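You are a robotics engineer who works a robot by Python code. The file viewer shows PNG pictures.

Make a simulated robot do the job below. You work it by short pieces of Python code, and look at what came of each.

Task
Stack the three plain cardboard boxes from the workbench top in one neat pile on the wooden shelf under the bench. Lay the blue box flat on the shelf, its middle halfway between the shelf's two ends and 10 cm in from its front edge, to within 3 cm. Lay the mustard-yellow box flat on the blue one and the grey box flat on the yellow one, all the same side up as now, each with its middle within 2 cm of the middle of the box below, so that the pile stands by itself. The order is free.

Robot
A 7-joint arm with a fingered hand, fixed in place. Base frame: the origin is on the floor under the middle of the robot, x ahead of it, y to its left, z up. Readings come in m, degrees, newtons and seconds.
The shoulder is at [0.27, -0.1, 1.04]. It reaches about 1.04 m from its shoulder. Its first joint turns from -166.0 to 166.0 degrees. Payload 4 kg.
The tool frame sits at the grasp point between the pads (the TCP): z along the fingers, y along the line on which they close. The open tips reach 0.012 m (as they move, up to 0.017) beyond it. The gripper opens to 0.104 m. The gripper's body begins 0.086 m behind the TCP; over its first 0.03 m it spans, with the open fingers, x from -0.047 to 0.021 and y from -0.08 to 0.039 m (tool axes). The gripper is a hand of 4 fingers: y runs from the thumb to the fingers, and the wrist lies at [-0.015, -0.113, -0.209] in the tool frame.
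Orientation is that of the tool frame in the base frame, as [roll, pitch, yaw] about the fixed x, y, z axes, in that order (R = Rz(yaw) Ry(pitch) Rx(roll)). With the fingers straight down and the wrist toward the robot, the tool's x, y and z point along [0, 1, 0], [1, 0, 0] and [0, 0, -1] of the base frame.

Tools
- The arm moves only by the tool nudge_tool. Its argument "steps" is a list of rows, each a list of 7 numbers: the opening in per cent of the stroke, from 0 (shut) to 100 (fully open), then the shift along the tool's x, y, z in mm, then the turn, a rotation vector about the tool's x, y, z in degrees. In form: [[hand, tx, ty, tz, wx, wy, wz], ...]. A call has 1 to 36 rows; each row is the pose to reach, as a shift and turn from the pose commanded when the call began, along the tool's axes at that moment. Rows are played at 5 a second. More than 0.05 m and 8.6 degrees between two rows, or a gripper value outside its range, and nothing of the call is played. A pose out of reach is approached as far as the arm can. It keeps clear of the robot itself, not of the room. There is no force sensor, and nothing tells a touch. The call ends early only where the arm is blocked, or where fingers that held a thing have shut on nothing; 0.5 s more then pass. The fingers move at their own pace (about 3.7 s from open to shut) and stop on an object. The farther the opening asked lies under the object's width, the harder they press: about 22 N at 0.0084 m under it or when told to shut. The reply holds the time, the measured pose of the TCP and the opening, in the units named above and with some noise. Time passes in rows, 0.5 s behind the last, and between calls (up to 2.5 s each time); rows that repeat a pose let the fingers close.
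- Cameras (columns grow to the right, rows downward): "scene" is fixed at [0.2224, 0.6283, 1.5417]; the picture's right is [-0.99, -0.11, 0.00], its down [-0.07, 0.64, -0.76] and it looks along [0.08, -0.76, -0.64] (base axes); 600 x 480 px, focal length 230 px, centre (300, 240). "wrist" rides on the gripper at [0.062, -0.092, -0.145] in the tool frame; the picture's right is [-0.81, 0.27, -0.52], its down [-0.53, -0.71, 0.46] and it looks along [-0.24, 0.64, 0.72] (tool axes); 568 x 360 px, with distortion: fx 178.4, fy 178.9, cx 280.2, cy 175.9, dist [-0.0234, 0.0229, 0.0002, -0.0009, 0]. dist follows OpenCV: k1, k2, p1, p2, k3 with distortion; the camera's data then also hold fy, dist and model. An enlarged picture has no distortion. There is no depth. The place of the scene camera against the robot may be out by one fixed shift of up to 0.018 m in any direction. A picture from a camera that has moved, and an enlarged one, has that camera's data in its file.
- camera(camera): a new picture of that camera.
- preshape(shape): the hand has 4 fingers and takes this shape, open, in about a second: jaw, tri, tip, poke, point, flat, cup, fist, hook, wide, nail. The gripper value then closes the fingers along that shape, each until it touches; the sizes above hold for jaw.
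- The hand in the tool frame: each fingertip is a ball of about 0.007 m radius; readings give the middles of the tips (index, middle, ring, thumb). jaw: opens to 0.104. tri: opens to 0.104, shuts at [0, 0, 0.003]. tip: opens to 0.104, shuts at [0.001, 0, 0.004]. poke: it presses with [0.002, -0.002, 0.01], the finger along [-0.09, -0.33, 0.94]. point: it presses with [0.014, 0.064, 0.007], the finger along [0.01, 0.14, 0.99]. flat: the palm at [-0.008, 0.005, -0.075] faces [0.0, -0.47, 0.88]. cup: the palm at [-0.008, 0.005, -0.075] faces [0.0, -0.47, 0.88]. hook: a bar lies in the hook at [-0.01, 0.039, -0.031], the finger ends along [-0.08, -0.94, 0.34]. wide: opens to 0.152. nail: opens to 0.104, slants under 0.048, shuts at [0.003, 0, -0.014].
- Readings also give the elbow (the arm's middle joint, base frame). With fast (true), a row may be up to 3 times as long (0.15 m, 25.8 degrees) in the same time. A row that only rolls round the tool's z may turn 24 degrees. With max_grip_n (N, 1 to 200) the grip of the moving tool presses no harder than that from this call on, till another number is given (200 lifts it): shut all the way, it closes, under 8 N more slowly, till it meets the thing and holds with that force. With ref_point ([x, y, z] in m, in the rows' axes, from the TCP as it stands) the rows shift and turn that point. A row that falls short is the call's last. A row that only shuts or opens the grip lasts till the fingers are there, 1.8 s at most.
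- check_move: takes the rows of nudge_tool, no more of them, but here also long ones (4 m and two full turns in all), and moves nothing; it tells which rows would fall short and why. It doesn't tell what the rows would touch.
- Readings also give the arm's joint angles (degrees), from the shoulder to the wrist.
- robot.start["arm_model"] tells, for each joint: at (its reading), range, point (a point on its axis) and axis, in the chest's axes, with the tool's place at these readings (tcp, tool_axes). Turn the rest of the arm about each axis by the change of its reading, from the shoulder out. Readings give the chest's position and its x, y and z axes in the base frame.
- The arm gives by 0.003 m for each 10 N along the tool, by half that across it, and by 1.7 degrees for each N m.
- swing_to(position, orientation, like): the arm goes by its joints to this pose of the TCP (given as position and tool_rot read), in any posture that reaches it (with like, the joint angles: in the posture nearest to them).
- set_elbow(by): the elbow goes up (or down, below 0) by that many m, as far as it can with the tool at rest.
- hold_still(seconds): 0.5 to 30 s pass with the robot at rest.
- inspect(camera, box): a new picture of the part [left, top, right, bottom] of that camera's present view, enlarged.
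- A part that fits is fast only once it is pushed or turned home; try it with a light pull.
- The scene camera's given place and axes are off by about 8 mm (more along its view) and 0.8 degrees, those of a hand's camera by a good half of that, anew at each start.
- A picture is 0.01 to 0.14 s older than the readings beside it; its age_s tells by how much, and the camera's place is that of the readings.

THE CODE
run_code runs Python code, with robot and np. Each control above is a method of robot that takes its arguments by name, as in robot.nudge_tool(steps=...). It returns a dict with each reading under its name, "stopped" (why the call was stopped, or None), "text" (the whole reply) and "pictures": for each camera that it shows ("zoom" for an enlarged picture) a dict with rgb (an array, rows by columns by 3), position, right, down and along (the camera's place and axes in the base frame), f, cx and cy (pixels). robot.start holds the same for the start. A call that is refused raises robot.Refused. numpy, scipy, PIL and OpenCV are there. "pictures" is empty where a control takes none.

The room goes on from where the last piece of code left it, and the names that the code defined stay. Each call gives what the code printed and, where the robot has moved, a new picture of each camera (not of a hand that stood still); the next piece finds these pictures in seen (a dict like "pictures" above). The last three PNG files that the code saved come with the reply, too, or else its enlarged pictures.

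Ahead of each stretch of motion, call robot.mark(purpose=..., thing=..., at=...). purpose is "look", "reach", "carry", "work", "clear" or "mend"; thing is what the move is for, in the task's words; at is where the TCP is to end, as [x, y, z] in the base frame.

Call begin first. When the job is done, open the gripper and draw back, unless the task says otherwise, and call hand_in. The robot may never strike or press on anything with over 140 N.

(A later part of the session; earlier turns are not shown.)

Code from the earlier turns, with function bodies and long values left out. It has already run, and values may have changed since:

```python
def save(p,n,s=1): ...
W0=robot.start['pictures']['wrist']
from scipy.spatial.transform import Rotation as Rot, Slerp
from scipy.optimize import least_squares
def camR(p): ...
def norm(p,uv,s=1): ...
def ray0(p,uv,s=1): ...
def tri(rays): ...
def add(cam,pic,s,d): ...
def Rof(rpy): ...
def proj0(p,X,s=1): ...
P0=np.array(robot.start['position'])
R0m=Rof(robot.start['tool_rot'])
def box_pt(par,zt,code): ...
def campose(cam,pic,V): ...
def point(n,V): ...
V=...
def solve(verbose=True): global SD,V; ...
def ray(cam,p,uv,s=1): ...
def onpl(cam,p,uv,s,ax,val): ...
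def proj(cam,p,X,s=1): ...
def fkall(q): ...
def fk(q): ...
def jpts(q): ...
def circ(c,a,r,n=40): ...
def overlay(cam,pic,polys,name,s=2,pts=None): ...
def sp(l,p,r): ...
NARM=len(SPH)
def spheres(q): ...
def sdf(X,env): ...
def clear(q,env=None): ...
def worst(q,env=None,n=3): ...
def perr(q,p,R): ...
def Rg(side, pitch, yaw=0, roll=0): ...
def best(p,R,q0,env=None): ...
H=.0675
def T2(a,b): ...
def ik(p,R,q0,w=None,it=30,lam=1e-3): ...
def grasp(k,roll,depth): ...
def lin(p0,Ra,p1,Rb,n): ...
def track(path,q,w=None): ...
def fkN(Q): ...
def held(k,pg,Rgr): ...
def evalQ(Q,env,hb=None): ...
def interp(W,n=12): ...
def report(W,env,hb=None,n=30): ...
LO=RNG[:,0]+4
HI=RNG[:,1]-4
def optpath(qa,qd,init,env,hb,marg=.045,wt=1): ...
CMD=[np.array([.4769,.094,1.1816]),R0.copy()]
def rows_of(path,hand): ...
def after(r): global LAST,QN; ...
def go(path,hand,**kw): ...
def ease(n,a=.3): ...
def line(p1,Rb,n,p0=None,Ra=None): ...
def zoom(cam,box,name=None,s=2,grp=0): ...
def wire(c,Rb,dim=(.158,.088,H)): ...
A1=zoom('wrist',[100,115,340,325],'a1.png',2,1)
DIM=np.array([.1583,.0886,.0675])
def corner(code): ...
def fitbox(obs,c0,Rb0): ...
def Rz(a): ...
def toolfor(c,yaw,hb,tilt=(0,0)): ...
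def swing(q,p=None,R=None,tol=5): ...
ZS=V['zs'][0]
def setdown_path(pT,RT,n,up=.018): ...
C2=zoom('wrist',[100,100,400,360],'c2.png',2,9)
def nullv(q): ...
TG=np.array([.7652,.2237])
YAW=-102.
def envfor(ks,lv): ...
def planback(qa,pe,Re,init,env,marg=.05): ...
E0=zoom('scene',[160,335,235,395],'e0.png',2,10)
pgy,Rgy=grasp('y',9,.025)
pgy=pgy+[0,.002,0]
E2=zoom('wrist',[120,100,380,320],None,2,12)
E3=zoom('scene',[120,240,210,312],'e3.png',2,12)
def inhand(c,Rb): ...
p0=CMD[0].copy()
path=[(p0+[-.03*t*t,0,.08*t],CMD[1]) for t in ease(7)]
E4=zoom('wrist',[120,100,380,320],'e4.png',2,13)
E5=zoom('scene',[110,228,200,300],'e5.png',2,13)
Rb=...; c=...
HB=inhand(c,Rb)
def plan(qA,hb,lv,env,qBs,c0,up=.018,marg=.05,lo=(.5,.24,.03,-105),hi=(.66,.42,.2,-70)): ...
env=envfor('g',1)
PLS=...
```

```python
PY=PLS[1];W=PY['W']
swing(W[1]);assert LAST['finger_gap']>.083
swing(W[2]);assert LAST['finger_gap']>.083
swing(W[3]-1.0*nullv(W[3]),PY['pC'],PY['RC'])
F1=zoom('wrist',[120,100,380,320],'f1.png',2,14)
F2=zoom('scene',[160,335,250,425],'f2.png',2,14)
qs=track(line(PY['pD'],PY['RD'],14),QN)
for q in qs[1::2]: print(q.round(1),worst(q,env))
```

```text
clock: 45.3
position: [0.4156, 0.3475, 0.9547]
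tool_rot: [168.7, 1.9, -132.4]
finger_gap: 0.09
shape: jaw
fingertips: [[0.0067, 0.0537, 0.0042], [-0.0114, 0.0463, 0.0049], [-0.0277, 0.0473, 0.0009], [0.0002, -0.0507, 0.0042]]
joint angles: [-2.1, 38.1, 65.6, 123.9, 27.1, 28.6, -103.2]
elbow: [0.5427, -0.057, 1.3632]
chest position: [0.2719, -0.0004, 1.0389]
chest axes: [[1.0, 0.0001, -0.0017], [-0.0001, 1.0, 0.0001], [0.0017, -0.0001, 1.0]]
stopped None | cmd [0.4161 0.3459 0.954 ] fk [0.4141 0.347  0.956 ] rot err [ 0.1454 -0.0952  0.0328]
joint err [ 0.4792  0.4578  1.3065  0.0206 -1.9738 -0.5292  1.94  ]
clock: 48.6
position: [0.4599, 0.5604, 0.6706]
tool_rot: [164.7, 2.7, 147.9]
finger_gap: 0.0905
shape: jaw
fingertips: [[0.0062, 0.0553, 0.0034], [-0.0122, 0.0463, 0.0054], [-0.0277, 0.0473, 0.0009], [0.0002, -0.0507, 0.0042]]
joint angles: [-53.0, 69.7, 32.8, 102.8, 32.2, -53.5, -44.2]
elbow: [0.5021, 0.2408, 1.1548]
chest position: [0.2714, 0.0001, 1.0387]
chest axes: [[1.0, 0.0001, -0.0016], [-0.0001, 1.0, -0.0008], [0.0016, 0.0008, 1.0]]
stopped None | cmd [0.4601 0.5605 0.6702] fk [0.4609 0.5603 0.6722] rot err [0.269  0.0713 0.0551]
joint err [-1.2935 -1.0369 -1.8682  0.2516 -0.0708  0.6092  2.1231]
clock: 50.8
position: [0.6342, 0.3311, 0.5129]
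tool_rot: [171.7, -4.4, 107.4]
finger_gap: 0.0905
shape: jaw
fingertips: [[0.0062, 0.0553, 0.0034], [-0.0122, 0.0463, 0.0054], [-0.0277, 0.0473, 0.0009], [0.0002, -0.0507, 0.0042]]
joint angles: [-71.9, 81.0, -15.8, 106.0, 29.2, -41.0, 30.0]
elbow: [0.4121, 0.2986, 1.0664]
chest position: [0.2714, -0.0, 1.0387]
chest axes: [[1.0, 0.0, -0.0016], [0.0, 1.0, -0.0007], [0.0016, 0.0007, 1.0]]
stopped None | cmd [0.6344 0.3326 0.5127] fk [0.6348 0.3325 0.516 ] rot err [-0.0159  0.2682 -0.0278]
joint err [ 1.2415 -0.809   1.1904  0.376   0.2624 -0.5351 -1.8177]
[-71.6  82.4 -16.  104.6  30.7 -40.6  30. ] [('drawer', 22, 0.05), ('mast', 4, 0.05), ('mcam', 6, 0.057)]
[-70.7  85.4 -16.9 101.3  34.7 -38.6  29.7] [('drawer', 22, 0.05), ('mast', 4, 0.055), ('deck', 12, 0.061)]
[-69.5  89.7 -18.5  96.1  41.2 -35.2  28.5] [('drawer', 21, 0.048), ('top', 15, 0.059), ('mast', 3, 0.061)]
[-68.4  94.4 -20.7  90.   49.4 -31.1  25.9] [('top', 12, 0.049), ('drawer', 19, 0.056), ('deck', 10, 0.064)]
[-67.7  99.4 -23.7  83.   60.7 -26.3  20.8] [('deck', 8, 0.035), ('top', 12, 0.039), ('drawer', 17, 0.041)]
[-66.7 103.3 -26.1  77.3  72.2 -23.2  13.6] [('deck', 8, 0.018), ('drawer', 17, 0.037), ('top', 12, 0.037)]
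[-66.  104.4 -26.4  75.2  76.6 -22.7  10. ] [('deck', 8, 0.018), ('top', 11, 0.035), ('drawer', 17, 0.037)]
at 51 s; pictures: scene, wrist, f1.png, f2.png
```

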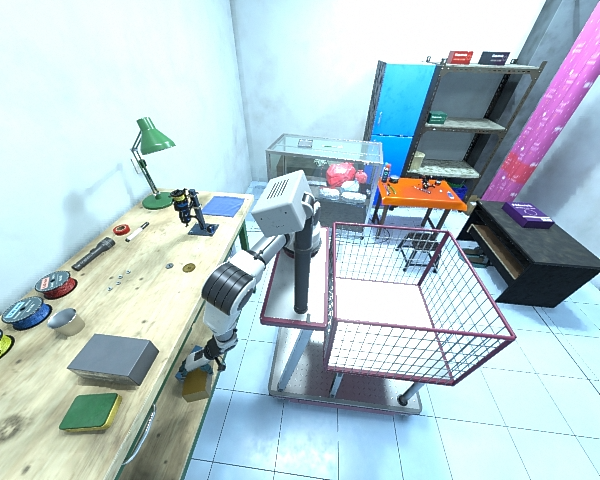

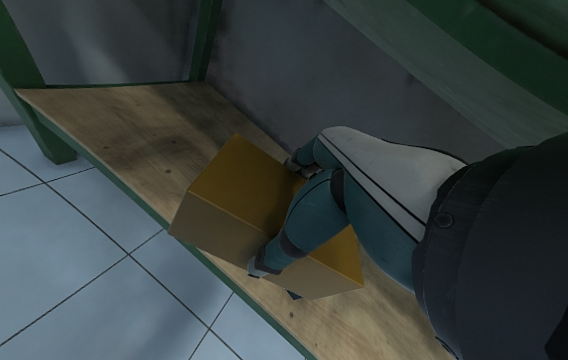

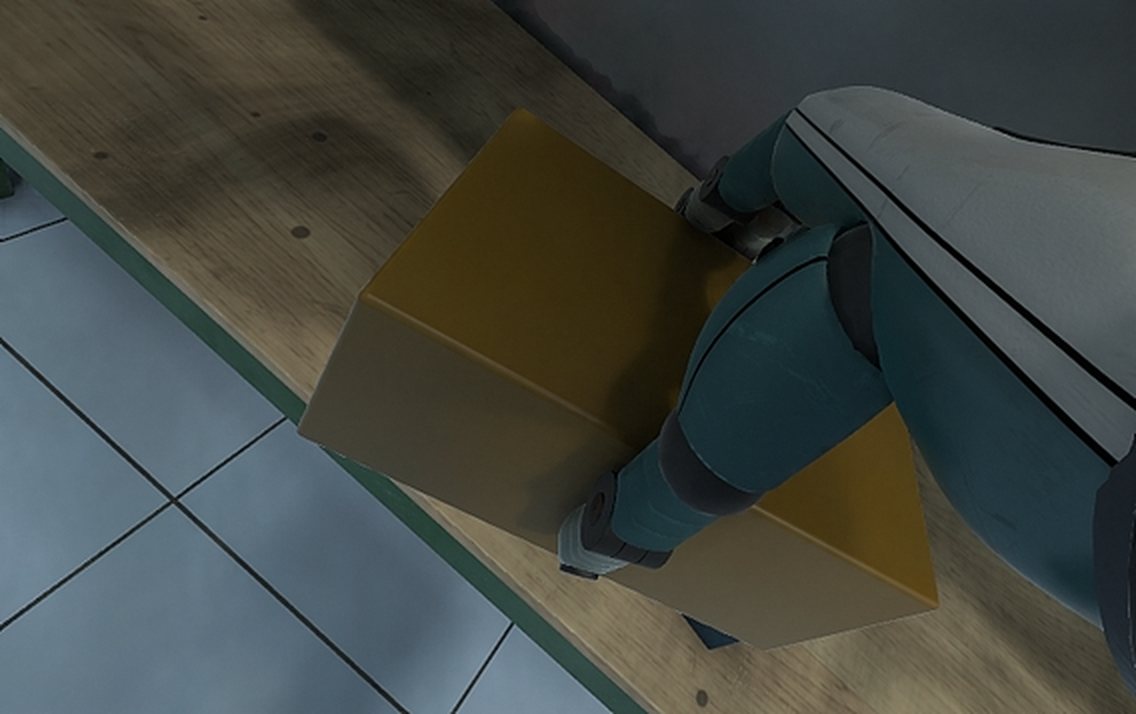

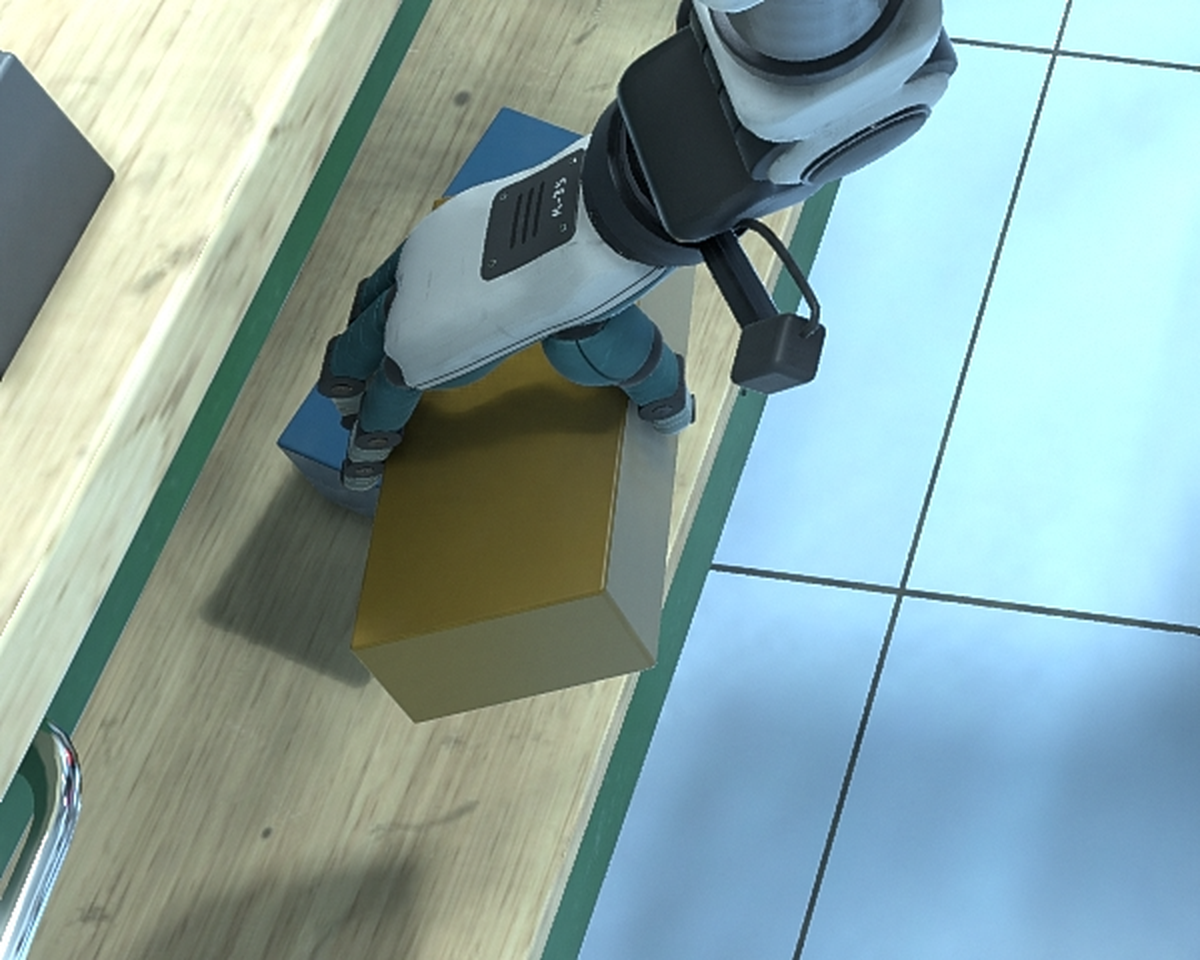

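```python
c,Rb=fitbox([('w',F1,2,{'tNL':(519,106),'tNR':(360,294),'bNR':(298,433),'tFR':(940,607),'bFR':(765,649)}),('s',F2,2,{'tNL':(351,650),'tNR':(604,590),'bNR':(656,667),'bNL':(415,723)})],CMD[0]+CMD[1]@HB[0],CMD[1]@HB[1]);HB=inhand(c,Rb)
def fitflat(obs,z,x0):
    def res(x): return np.concatenate([proj(cam,pic,np.r_[x[:2],z]+Rz(x[2])@corner(k),s)/s-np.array(uv)/s for cam,pic,s,d in obs for k,uv in d.items()])
    s=least_squares(res,x0);print('flat',s.x,'rms',np.sqrt((s.fun**2).mean()).round(2));return s.x
oB=('s',E0,2,{'tNL':(234,665),'tNR':(483,769),'bNR':(546,847),'bNL':(313,748),'tFL':(574,160),'tFR':(805,245),'bFR':(852,336)})
oBw=('w',C2,2,{'tNL':(496,158),'tNR':(397,305),'bNR':(363,368),'tFR':(740,472),'bFR':(650,495)})
for o in([oB],[oBw]): fitflat(o,ZS+H/2,[.76,.22,-100])
def fine(path):
    out=[];a=tuple(CMD)
    for b in path: out+=lin(a[0],a[1],b[0],b[1],3);a=b
    return out
pD,RD=toolfor(np.r_[TG-[.001,0],ZS+H*1.5+.011],YAW,HB)
def approach(pD,RD,n):
    p0,Ra=CMD;sl=Slerp([0,1],Rot.from_matrix([Ra,RD]));out=[]
    for t in ease(n):
        u=1-max(0,1-t)**1.2;out.append((np.r_[(p0+(pD-p0)*u)[:2],p0[2]+(pD-p0)[2]*t],sl(min(t,1)).as_matrix()))
    return out
path=approach(pD,RD,14);qs=track(fine(path),QN)
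for q in qs[5::6]: print(q.round(1),worst(q,env))
ck=robot.check_move(steps=rows_of(path,55))['text'];print(ck);assert 'every row' in ck
assert min(clear(q,env)[:,:2].min() for q in qs)>.018
r=go(path,55);print('pred',qs[-1],QN-qs[-1],worst(QN,env))
F3=zoom('wrist',[120,100,380,320],'f3.png',2,15)
F4=zoom('scene',[160,335,235,395],'f4.png',2,15)
```

```text
box [0.6354 0.3282 0.5021] rpy [ -3.1211   3.9723 -72.299 ] rms px 2.17
in hand [-0.0053 -0.0019  0.01  ] rel [-11.7017  -0.3208   0.3038]
tips in box [array([-0.0111,  0.0547, -0.0156]), array([ 0.0072,  0.0462, -0.0195]), array([ 0.0227,  0.0462, -0.015 ]), array([-0.0057, -0.049 , -0.0379])]
flat [   0.765     0.2239 -101.7637] rms 1.15
flat [   0.7659    0.2233 -102.0829] rms 0.86
[-71.5  82.5 -16.  104.6  30.5 -40.6  30. ] [('drawer', 22, 0.049), ('mast', 4, 0.051), ('mcam', 6, 0.058)]
[-70.2  85.7 -17.  101.2  34.3 -38.9  29.8] [('drawer', 21, 0.047), ('mast', 4, 0.058), ('deck', 12, 0.063)]
[-68.7  90.3 -18.7  95.7  40.6 -35.6  28.6] [('drawer', 21, 0.047), ('top', 14, 0.054), ('mast', 3, 0.065)]
[-67.6  95.1 -20.9  89.3  49.  -31.6  25.8] [('top', 12, 0.043), ('drawer', 17, 0.051), ('deck', 8, 0.062)]
[-67.  100.4 -23.8  81.9  61.4 -26.9  19.9] [('deck', 8, 0.032), ('top', 12, 0.036), ('drawer', 17, 0.04)]
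[-66.  104.1 -25.3  75.9  74.  -24.7  11.2] [('deck', 8, 0.018), ('top', 11, 0.037), ('pile', 27, 0.041)]
[-65.3 105.1 -25.   73.8  78.6 -24.8   7.2] [('deck', 8, 0.018), ('pile', 27, 0.034), ('top', 11, 0.036)]
every row is in reach
fingertips at the last pose, as now bent (base frame): [[0.82, 0.223, 0.377], [0.808, 0.207, 0.374], [0.804, 0.192, 0.378], [0.717, 0.239, 0.356]]
clock: 53.9
position: [0.7645, 0.2282, 0.3706]
tool_rot: [168.3, -0.2, 78.0]
finger_gap: 0.0905
shape: jaw
fingertips: [[0.0062, 0.0553, 0.0034], [-0.0113, 0.0468, 0.0043], [-0.0277, 0.0473, 0.0009], [0.0002, -0.0507, 0.0042]]
joint angles: [-65.5, 104.7, -25.2, 74.6, 77.4, -24.7, 8.4]
elbow: [0.4528, 0.26, 0.8973]
joints allow a turn about the tool's z of: [100.0, -200.0]
chest position: [0.2716, -0.0002, 1.0386]
chest axes: [[1.0, 0.0, -0.0017], [0.0, 1.0, -0.0006], [0.0017, 0.0006, 1.0]]
stopped None | cmd [0.7651 0.2288 0.3699] fk [0.7648 0.2285 0.373 ] rot err [-0.1718  0.037   0.2324]
pred [-65.2839 105.1059 -25.0469  73.7918  78.5934 -24.801    7.1586] [-0.2161 -0.4059 -0.1531  0.8082 -1.1934  0.101   1.2414] [('deck', 8, 0.018), ('top', 11, 0.036), ('pile', 27, 0.037)]
at 54 s; pictures: scene, wrist, f3.png, f4.png
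```

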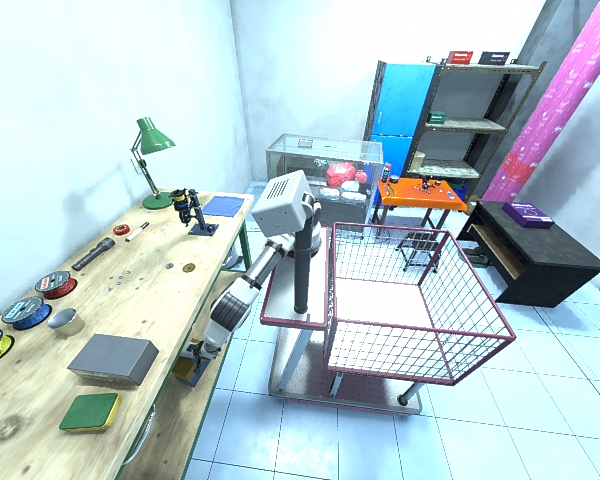

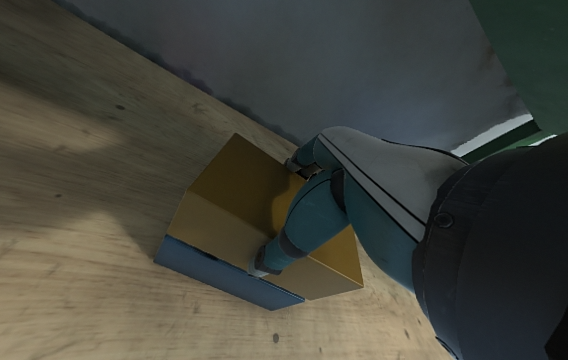

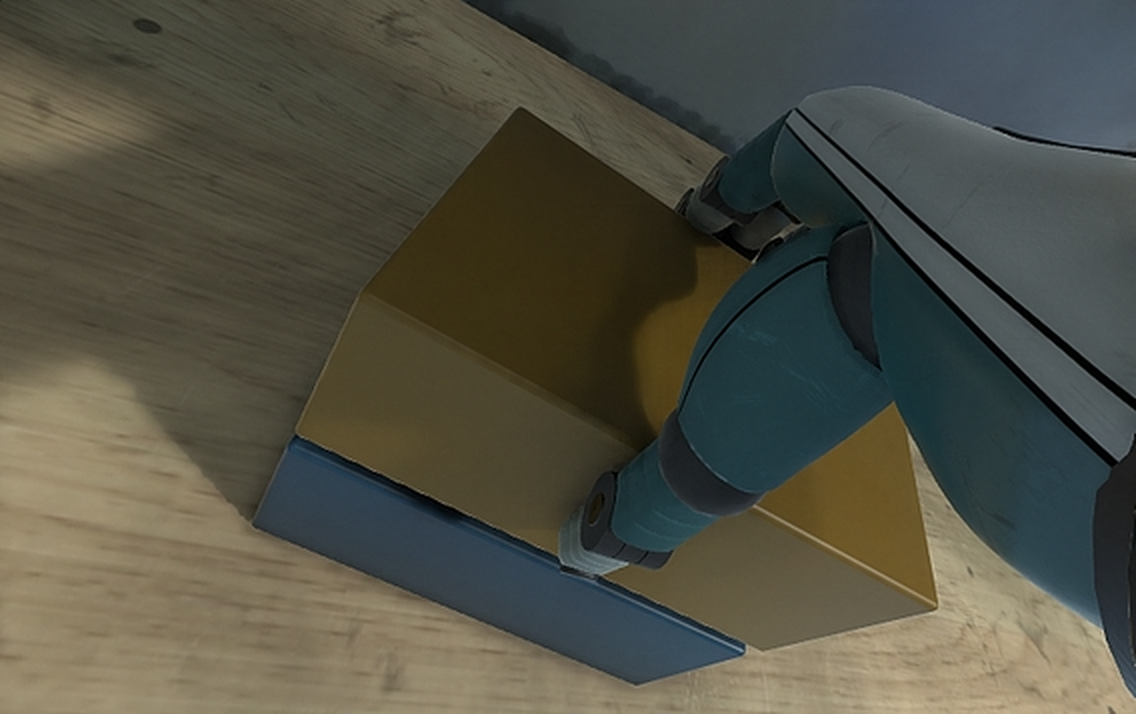

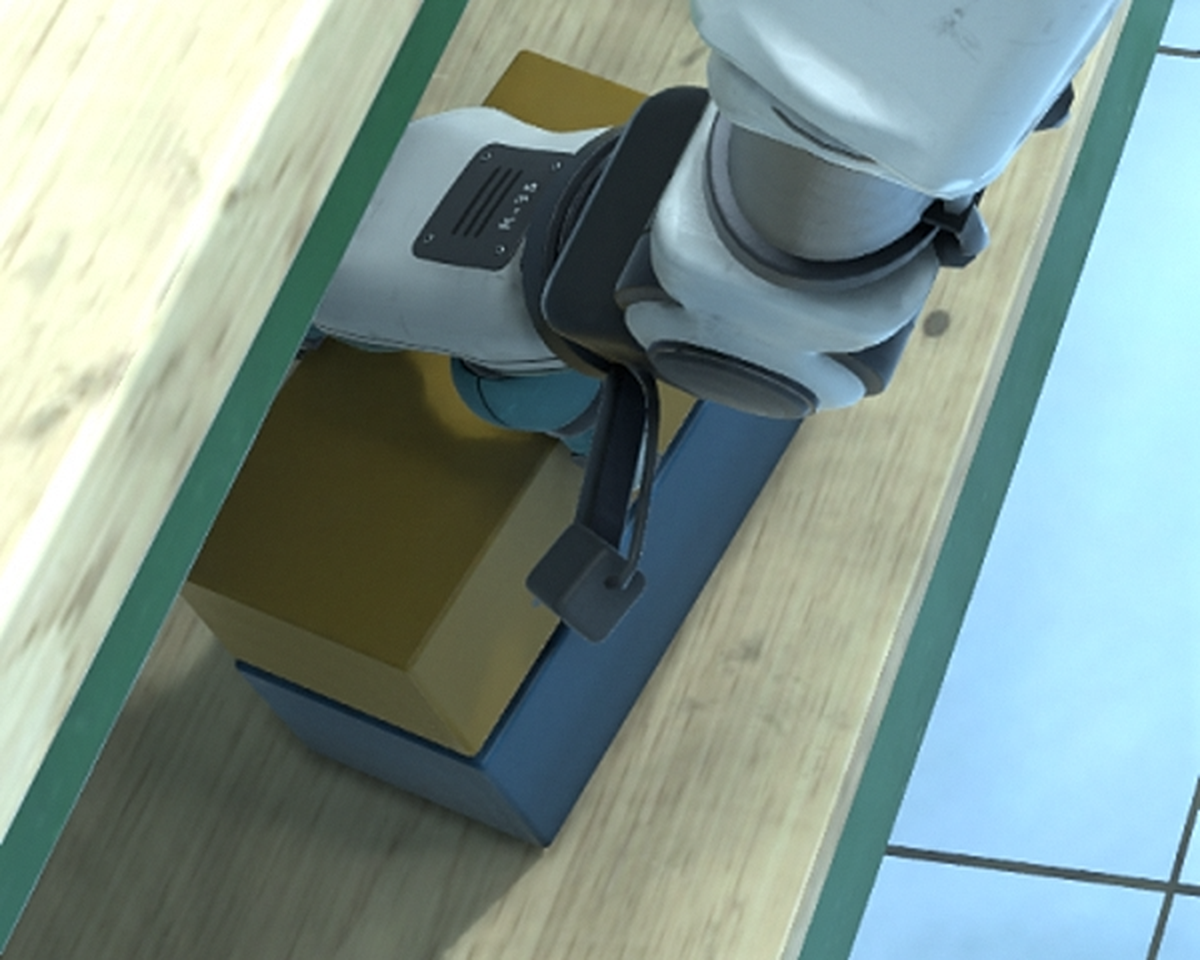

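```python
c,Rb=fitbox([('w',F3,2,{'tNL':(519,105),'tNR':(360,293),'bNR':(296,435),'tFR':(940,609),'bFR':(764,651)}),('s',F4,2,{'tNR':(405,671),'bNR':(474,758),'tFL':(522,49),'bNL':(236,657)})],CMD[0]+CMD[1]@HB[0],CMD[1]@HB[1]);HB=inhand(c,Rb)
cb,Rbb=fitbox([oB,('w',F3,2,{'tNR':(290,444),'bNR':(251,526),'tFR':(746,654),'bFR':(638,687)})],np.r_[TG,.28],Rz(YAW))
gap=c[2]-cb[2]-H;print('gap',gap,'off',c-cb)
assert .005<gap<.018 and np.linalg.norm((c-cb)[:2])<.005
pT,RT=toolfor(np.r_[cb[:2],c[2]-gap-.001],YAW,HB)
path=setdown_path(pT,RT,6,up=.005);qs=track(fine(path),QN);print(worst(qs[-1],env))
ck=robot.check_move(steps=rows_of(path,55))['text'];assert 'every row' in ck
r=go(path,55)
F5=zoom('wrist',[120,100,380,320],'f5.png',2,16)
F6=zoom('scene',[160,335,235,395],'f6.png',2,16)
```

```text
box [0.7624 0.2238 0.3583] rpy [  -0.514    -0.2661 -102.4639] rms px 1.94
in hand [-0.0056 -0.0039  0.0109] rel [-12.2133  -0.6754  -0.0965]
tips in box [array([-0.0118,  0.0562, -0.0137]), array([ 0.0057,  0.0482, -0.0166]), array([ 0.0221,  0.048 , -0.0134]), array([-0.0056, -0.0472, -0.037 ])]
box [0.7638 0.2243 0.2826] rpy [  -0.7369   -0.0826 -101.8847] rms px 0.99
gap 0.008235107822961218 off [-0.0015 -0.0005  0.0757]
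[('deck', 8, 0.014), ('pile', 27, 0.024), ('top', 11, 0.04)]
clock: 55.3
position: [0.7661, 0.2291, 0.3604]
tool_rot: [168.0, -0.5, 78.0]
finger_gap: 0.0915
shape: jaw
fingertips: [[0.0068, 0.056, 0.004], [-0.0108, 0.0462, 0.0062], [-0.0282, 0.0461, 0.0026], [-0.0003, -0.0504, 0.0036]]
joint angles: [-65.0, 105.9, -25.0, 72.7, 78.7, -25.3, 7.0]
elbow: [0.4532, 0.2539, 0.8862]
joints allow a turn about the tool's z of: [90.0, -190.0]
chest position: [0.2715, -0.0003, 1.0387]
chest axes: [[1.0, 0.0, -0.0016], [0.0, 1.0, -0.0005], [0.0016, 0.0005, 1.0]]
stopped None | cmd [0.7664 0.2294 0.3607] fk [0.7669 0.2288 0.3652] rot err [-0.0924  0.2393 -0.2351]
at 55 s; pictures: scene, wrist, f5.png, f6.png
```

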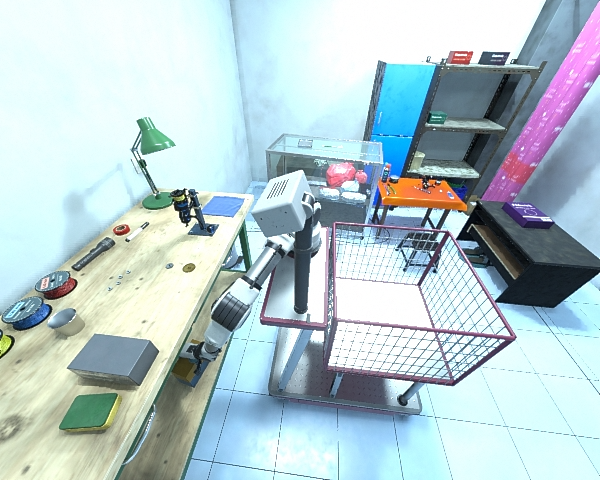

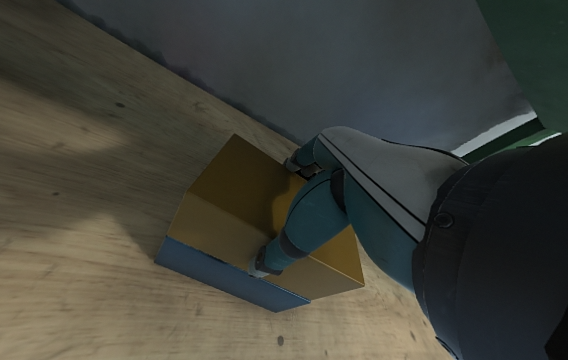

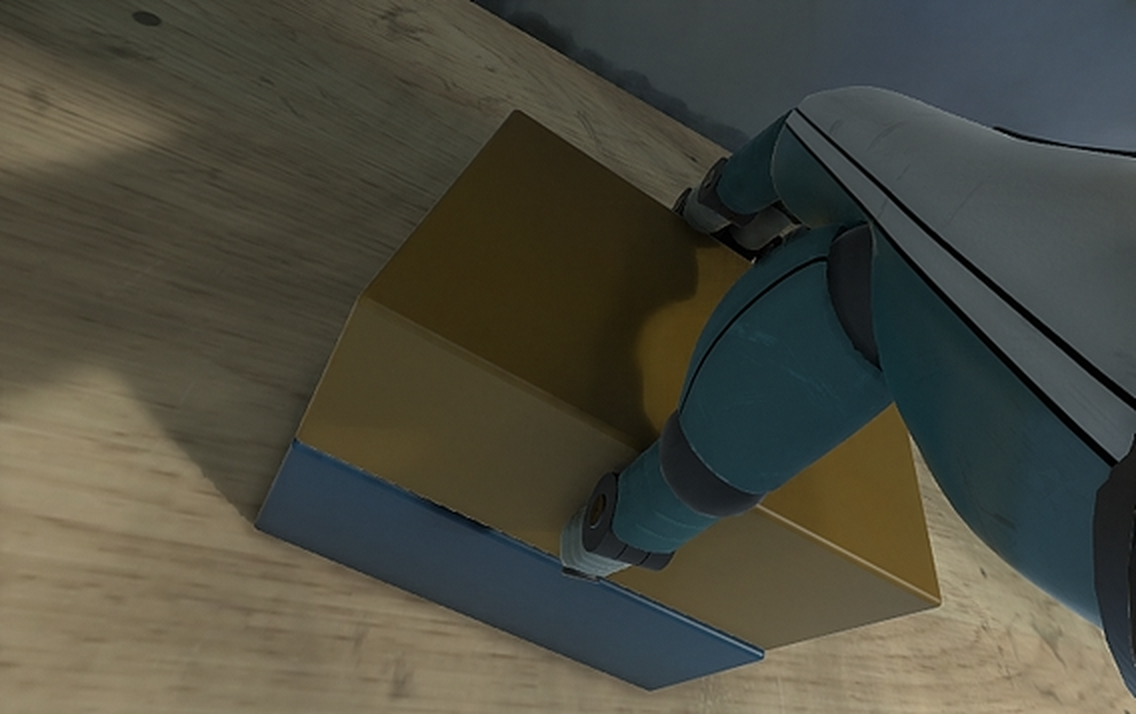

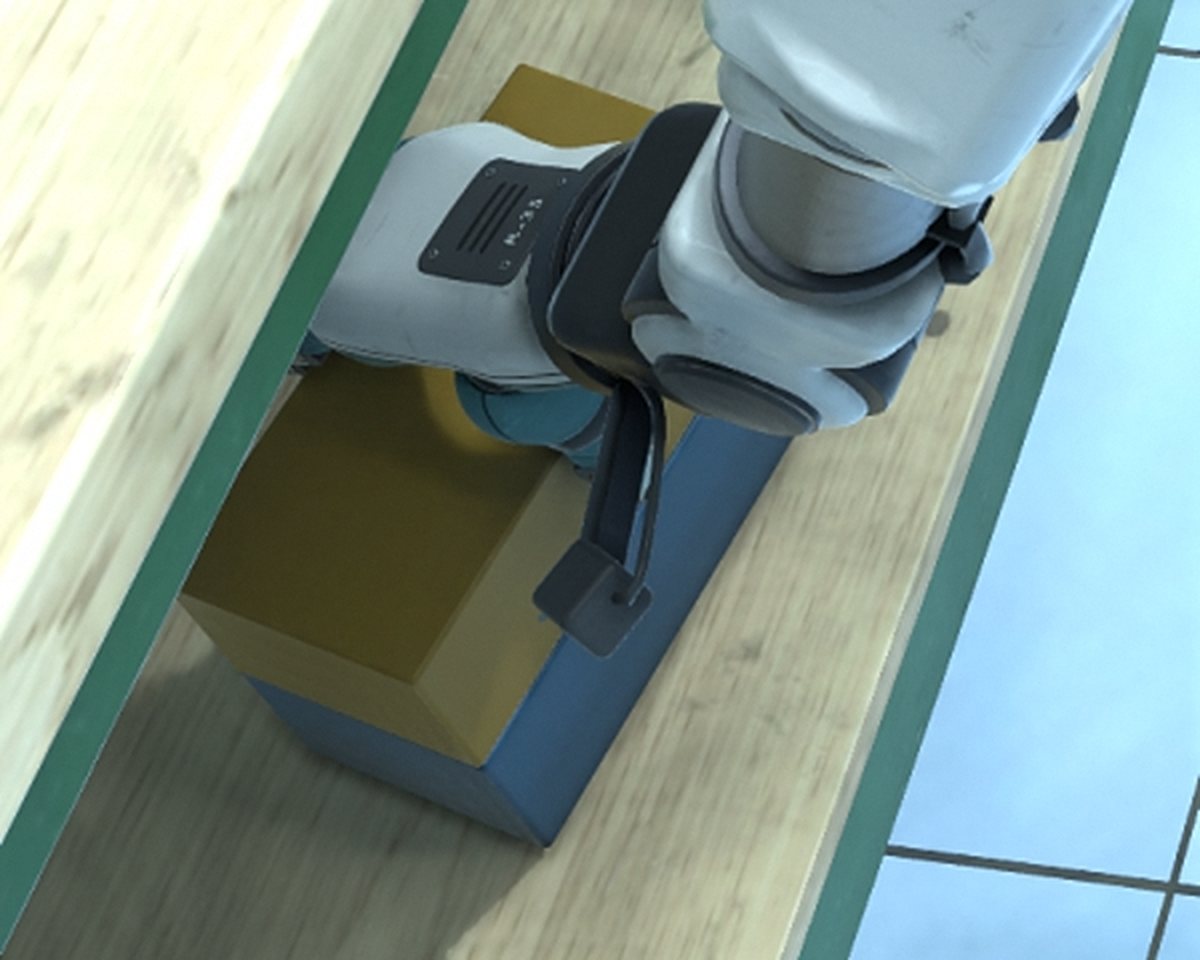

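```python
def liftoff(dz,droll,n,dx=0):
    p0,Ra=CMD;th=p0+Ra@[0,-.0587,.002];out=[]
    for t in ease(n):
        Q=Rot.from_rotvec(Rz(YAW)@[droll*t,0,0],degrees=True).as_matrix();out.append((th+Q@(p0-th)+[dx*t*t,0,dz*t],Q@Ra))
    return out
path=[tuple(CMD)]+liftoff(.04,6,7);qs=track(fine(path),QN)
for q in qs[2::3]: print(q.round(1),worst(q,env))
ck=robot.check_move(steps=rows_of(path,100))['text'];print(ck);assert 'every row' in ck
assert min(clear(q,env)[:,:2].min() for q in qs)>.018
robot.mark(purpose='clear',thing='mustard-yellow box',at=[float(v) for v in path[-1][0]])
r=go(path,100);print(QN-qs[-1])
G1=zoom('wrist',[100,100,400,360],'g1.png',2,17)
env=envfor('g',2)
pgg,Rgg=grasp('g',12,.028);pgg=pgg+[0,.003,0]
pe=pgg+[0,0,.08];qe=ik(pe,Rgg,[-25,31,20,99,60,38,-106])
RB=[planback(QN,pe,Rgg,i+[qe],env) for i in([[-65,78,20,104,50,-60,-20],[-30,30,40,110,45,25,-90]],[[-48,53,60,93,85,-50,-90]])]
```

```text
[-65.  106.6 -25.   71.9  78.8 -25.5   6.9] [('deck', 8, 0.015), ('pile', 27, 0.024), ('top', 11, 0.04)]
[-65.2 106.4 -25.   72.3  78.7 -25.8   7.2] [('deck', 8, 0.014), ('pile', 27, 0.026), ('top', 11, 0.04)]
[-65.9 105.8 -25.2  73.5  78.5 -26.5   7.9] [('deck', 8, 0.012), ('pile', 27, 0.032), ('top', 11, 0.042)]
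[-66.8 105.  -25.4  75.1  78.4 -27.5   8.8] [('deck', 8, 0.01), ('pile', 27, 0.04), ('top', 11, 0.045)]
[-67.6 104.3 -25.7  76.6  78.3 -28.5   9.6] [('deck', 8, 0.009), ('top', 11, 0.048), ('pile', 27, 0.048)]
[-68.5 103.6 -25.9  78.   78.3 -29.4  10.2] [('deck', 8, 0.008), ('drawer', 17, 0.05), ('top', 12, 0.05)]
[-69.1 103.  -26.   79.   78.4 -30.1  10.6] [('deck', 8, 0.009), ('drawer', 17, 0.05), ('top', 12, 0.052)]
[-69.3 102.9 -26.1  79.4  78.4 -30.4  10.8] [('deck', 8, 0.009), ('drawer', 17, 0.051), ('top', 12, 0.052)]
every row is in reach
fingertips at the last pose, as now bent (base frame): [[0.819, 0.225, 0.42], [0.807, 0.21, 0.415], [0.803, 0.193, 0.419], [0.718, 0.238, 0.387]]
clock: 58.6
position: [0.7657, 0.2302, 0.4068]
tool_rot: [161.7, -0.8, 78.2]
finger_gap: 0.099
shape: jaw
fingertips: [[0.0057, 0.0583, 0.0035], [-0.0106, 0.0585, 0.0036], [-0.0283, 0.0597, 0.0004], [0.0004, -0.0593, 0.001]]
joint angles: [-69.8, 102.8, -26.7, 79.9, 78.2, -29.9, 11.8]
elbow: [0.4241, 0.2731, 0.9117]
joints allow a turn about the tool's z of: [270.0, 0.0]
chest position: [0.2715, -0.0002, 1.0387]
chest axes: [[1.0, 0.0, -0.0016], [0.0, 1.0, -0.0006], [0.0016, 0.0006, 1.0]]
stopped None | cmd [0.7646 0.2297 0.4065] fk [0.7652 0.2293 0.4092] rot err [ 0.1674 -0.1212 -0.1038]
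[-0.5043 -0.0781 -0.6122  0.5215 -0.2431  0.4652  1.0485]
cost 159.00667897014333
 seg 0 to [-42.  43.  43. 129.  73. -36. -35.] [0.378 0.391 0.799] tilt 0 dev 0.07 sink 0.000
      [('pile', (0, 27), -0.001), ('deck', (0, 8), 0.008), ('top', (6, 12), 0.038), ('mcam', (21, 4), 0.042), ('drawer', (1, 17), 0.049)]
 seg 1 to [-25.  18.  39. 113.  67.  -1. -65.] [0.555 0.467 1.08 ] tilt 0 dev 0.03 sink 0.000
      [('mcam', (0, 14), 0.043), ('boxg', (19, 41), 0.062), ('top', (13, 41), 0.065), ('deck', (0, 22), 0.07), ('mast', (0, 19), 0.073)]
 seg 2 to [-19.  38.  31.  96.  48.  25. -92.] [0.706 0.432 0.971] tilt 0 dev 0.01 sink 0.000
      [('boxg', (30, 27), 0.029), ('mcam', (0, 12), 0.071), ('top', (30, 27), 0.096), ('drawer', (30, 27), 0.129), ('mast', (0, 12), 0.167)]
cost 175.3015395594895
 seg 0 to [-42.  46.  62.  99. 104. -41. -75.] [0.321 0.581 0.98 ] tilt 0 dev 0.13 sink 0.001
      [('pile', (0, 27), -0.001), ('deck', (0, 8), 0.008), ('mcam', (30, 14), 0.037), ('hL', (19, 26), 0.038), ('top', (6, 12), 0.044)]
 seg 1 to [-16.  40.  35.  96.  43.  23. -88.] [0.706 0.432 0.971] tilt 0 dev 0.09 sink 0.000
      [('boxg', (30, 27), 0.029), ('mcam', (0, 14), 0.037), ('top', (30, 27), 0.096), ('mast', (0, 12), 0.129), ('drawer', (30, 27), 0.129)]
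at 59 s; pictures: scene, wrist, g1.png
```

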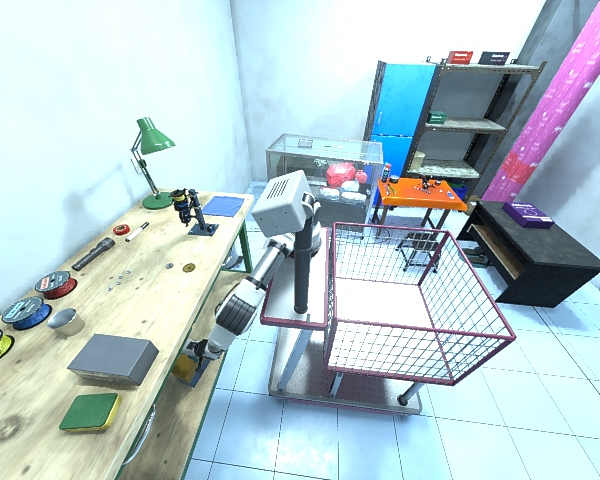

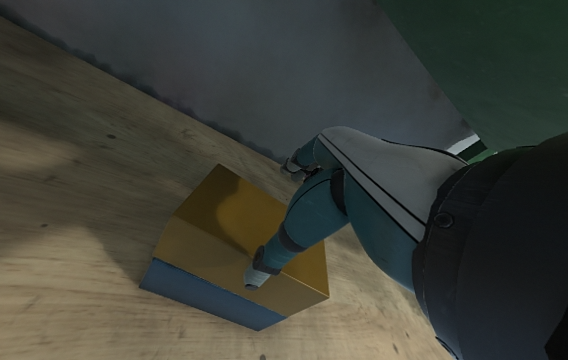

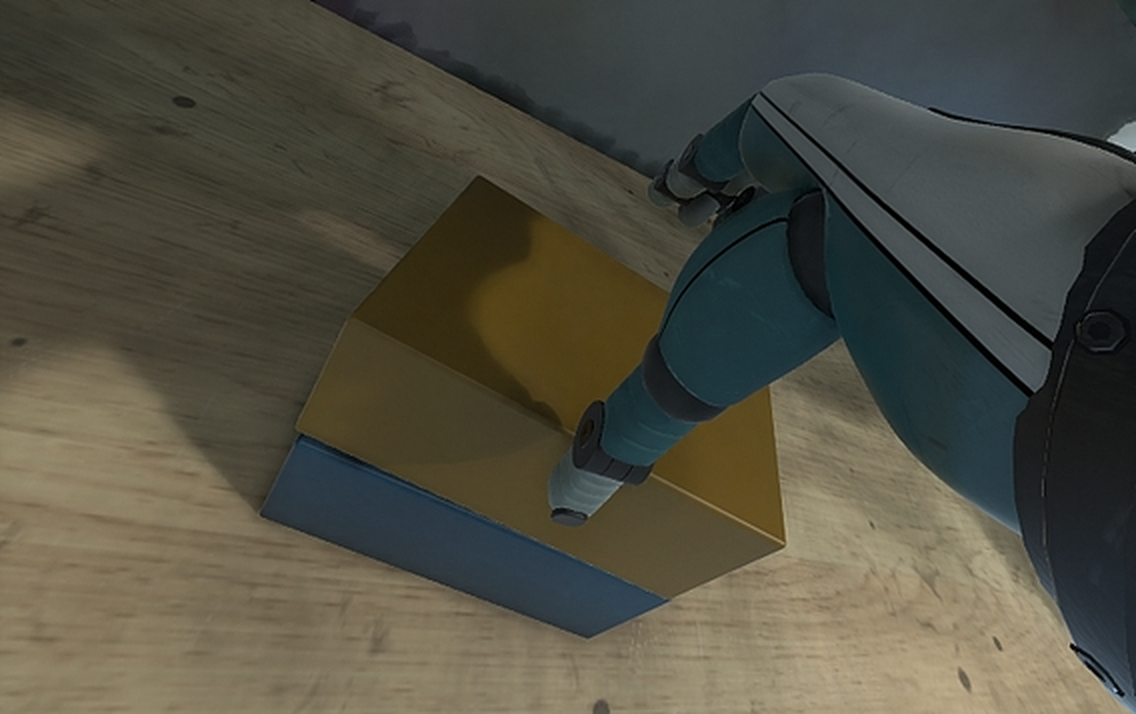

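```python
oY=('w',G1,2,{'tNL':(478,174),'tNR':(349,317),'bNR':(294,429),'tFR':(787,546),'bFR':(669,600)})
xy=fitflat([oY],ZS+1.5*H,[.76,.22,-100])
xb=fitflat([('w',G1,2,{'bNR':(259,514),'bFR':(589,638),'tFR':(669,601)})],ZS+.5*H,[.76,.22,-100])
W=RB[1]
X,P,R=fkN(interp(W[:2],40))
for i in range(0,12,2): print(X[i,27].round(3),[X[i,j].round(3) for j in(32,35,38)])
assert (X[:12,30:,2].min()>ZS+2*H+.025) and X[1:12,27,0].max()<X[0,27,0]
swing(W[1],tol=6)
G2=zoom('scene',[160,335,235,395],'g2.png',2,18)
robot.mark(purpose='reach',thing='grey box',at=[float(v) for v in pgg])
swing(W[2],pe,Rgg,tol=6)
G3=zoom('wrist',[100,115,340,325],None,2,19)
overlay('w',G3,wire(np.r_[V['g'][:2],V['zt'][0]+H/2],Rz(np.degrees(V['g'][2])),DIM),'g3.png')
```

```text
flat [   0.7674    0.2248 -103.5414] rms 2.05
flat [   0.7652    0.224  -101.8916] rms 0.41
[0.713 0.24  0.392] [array([0.823, 0.225, 0.428]), array([0.819, 0.207, 0.428]), array([0.815, 0.19 , 0.428])]
[0.69  0.255 0.394] [array([0.801, 0.237, 0.424]), array([0.797, 0.219, 0.424]), array([0.793, 0.202, 0.424])]
[0.667 0.272 0.399] [array([0.779, 0.253, 0.423]), array([0.774, 0.235, 0.423]), array([0.77 , 0.218, 0.423])]
[0.643 0.293 0.408] [array([0.756, 0.272, 0.425]), array([0.751, 0.254, 0.425]), array([0.747, 0.238, 0.425])]
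[0.619 0.315 0.42 ] [array([0.733, 0.295, 0.43 ]), array([0.728, 0.277, 0.43 ]), array([0.724, 0.26 , 0.43 ])]
[0.595 0.34  0.436] [array([0.71 , 0.32 , 0.439]), array([0.706, 0.302, 0.439]), array([0.702, 0.285, 0.439])]
clock: 61.6
position: [0.3223, 0.5817, 0.9795]
tool_rot: [-167.1, -23.3, 128.9]
finger_gap: 0.0991
shape: jaw
fingertips: [[0.0057, 0.0583, 0.0035], [-0.0106, 0.0585, 0.0036], [-0.0283, 0.0597, 0.0004], [0.0004, -0.0593, 0.001]]
joint angles: [-42.2, 45.3, 62.3, 99.2, 104.6, -41.2, -75.7]
elbow: [0.4786, 0.1343, 1.3257]
chest position: [0.2714, -0.0001, 1.0387]
chest axes: [[1.0, 0.0, -0.0015], [0.0, 1.0, -0.0006], [0.0015, 0.0006, 1.0]]
stopped None | cmd [0.3211 0.5809 0.9802] fk [0.3199 0.5806 0.9814] rot err [-0.2868  0.1179 -0.0085]
joint err [-0.2134 -0.2067 -0.135  -0.1835  0.7552 -0.1349 -0.5185]
clock: 64.3
position: [0.7043, 0.4331, 0.9713]
tool_rot: [167.9, -0.3, 179.9]
finger_gap: 0.0991
shape: jaw
fingertips: [[0.0057, 0.0583, 0.0035], [-0.0106, 0.0585, 0.0036], [-0.0283, 0.0597, 0.0004], [0.0004, -0.0593, 0.001]]
joint angles: [-15.2, 39.6, 36.2, 95.6, 41.1, 22.6, -86.5]
elbow: [0.5507, 0.001, 1.3469]
chest position: [0.2725, 0.0003, 1.0392]
chest axes: [[1.0, -0.0001, -0.0018], [0.0001, 1.0, -0.0001], [0.0018, 0.0001, 1.0]]
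stopped None | cmd [0.7059 0.4323 0.9709] fk [0.7043 0.4333 0.9739] rot err [ 0.1002  0.2999 -0.1232]
joint err [ 0.7254  0.0527  1.3339  0.0743 -1.7632 -0.4602  1.6567]
at 64 s; pictures: scene, wrist, g2.png, g3.png
```

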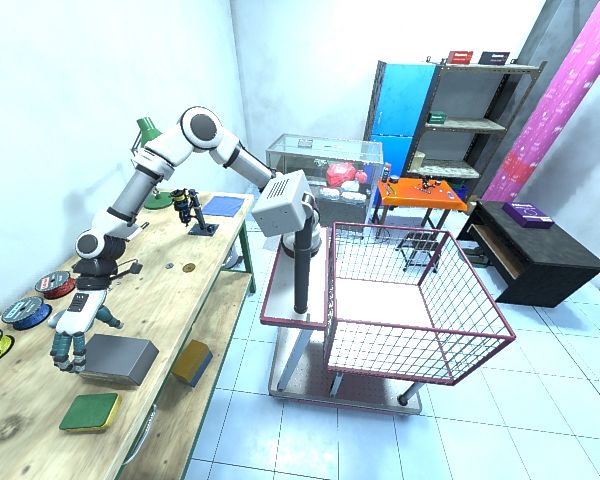

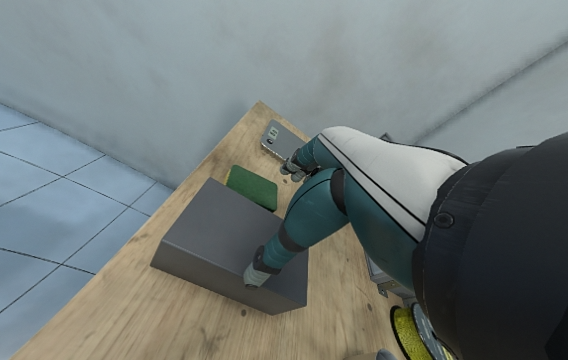

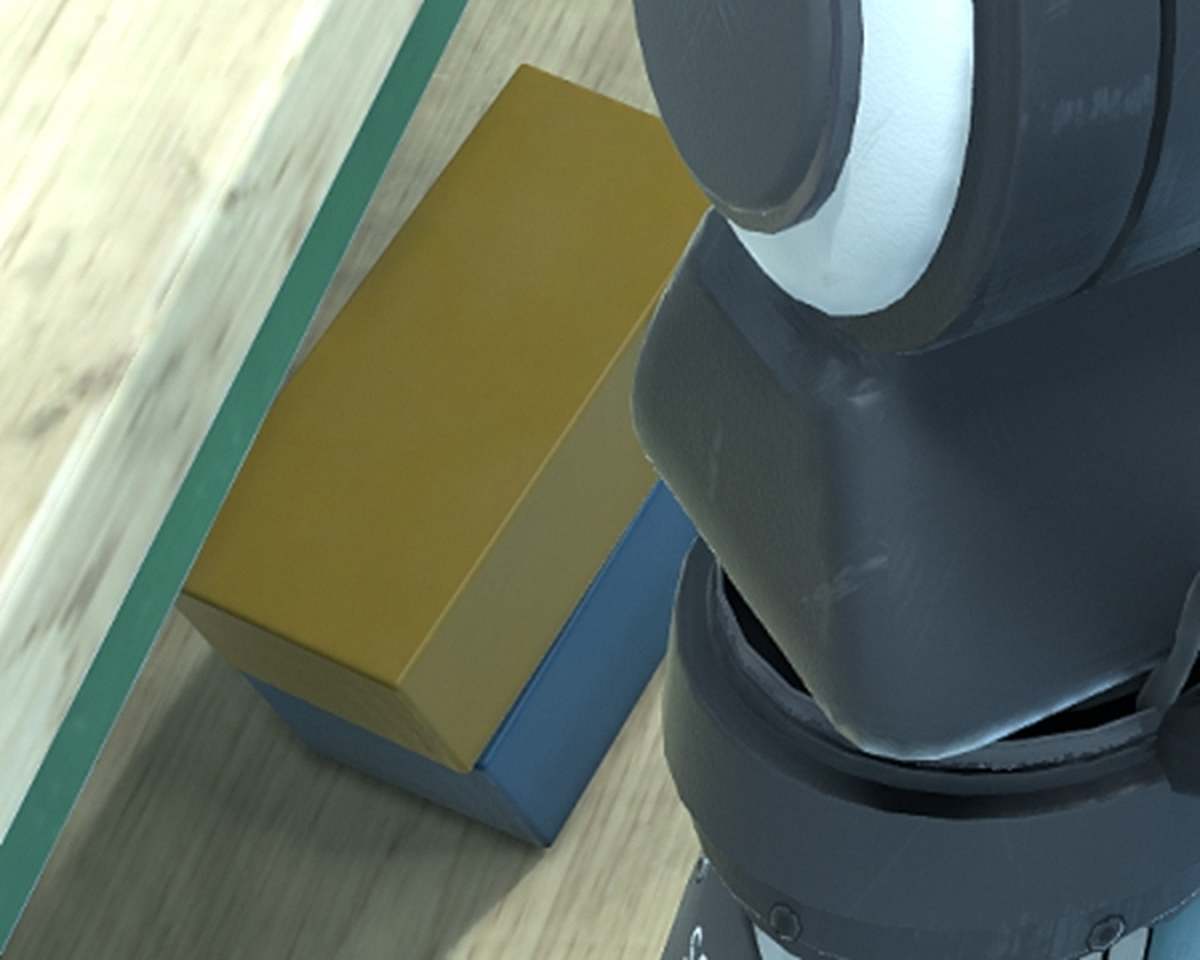

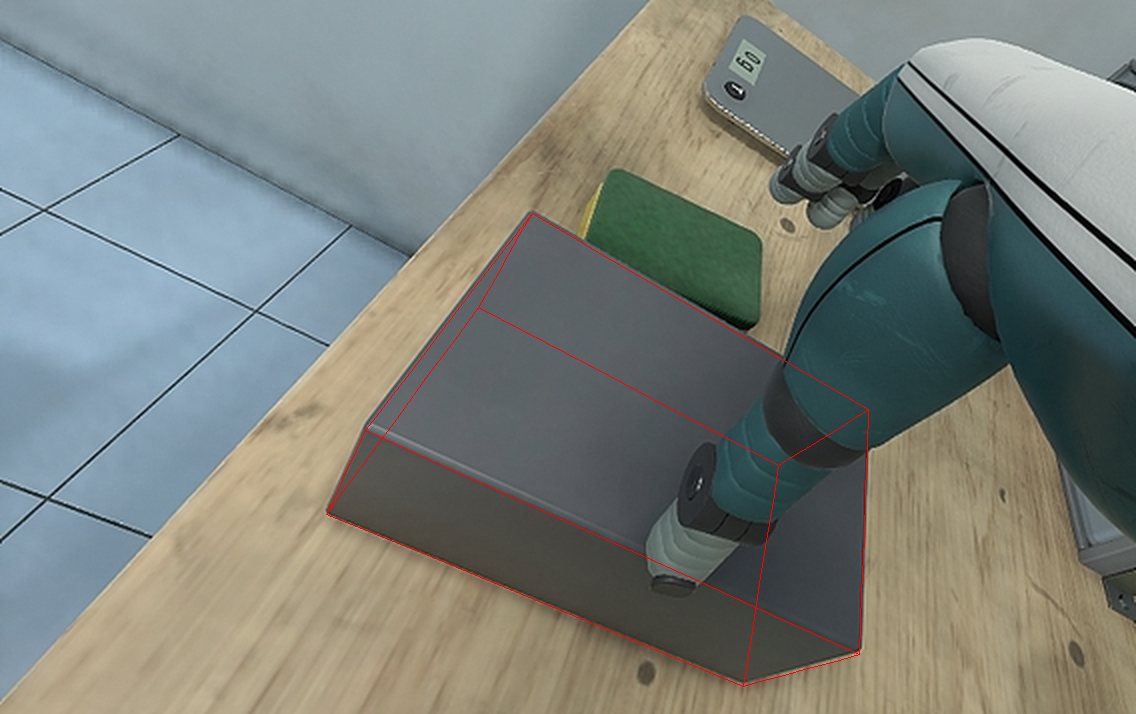

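```python
G4=zoom('wrist',[220,210,400,320],'g4.png',2,19)
G5=zoom('scene',[45,285,145,385],'g5.png',2,19)
Rm=Rof(LAST['tool_rot'])
def intool(pic,uv,xval):
    o,d=ray('w',pic,uv,2);Rn=camR(pic)@(R0m.T@camR(W0)).T;o=Rn.T@(o-pic['position'])+R0m.T@(W0['position']-P0);d=Rn.T@d
    return o+d*(xval-o[0])/d[0]
print('IP start',intool(A1,(696,497),.0107),'IP now',intool(G3,(697,484),.0107))
```

```text
IP start [ 0.0107 -0.0537 -0.0187] IP now [ 0.0107 -0.051  -0.0175]
at 64 s; pictures: g4.png, g5.png
```

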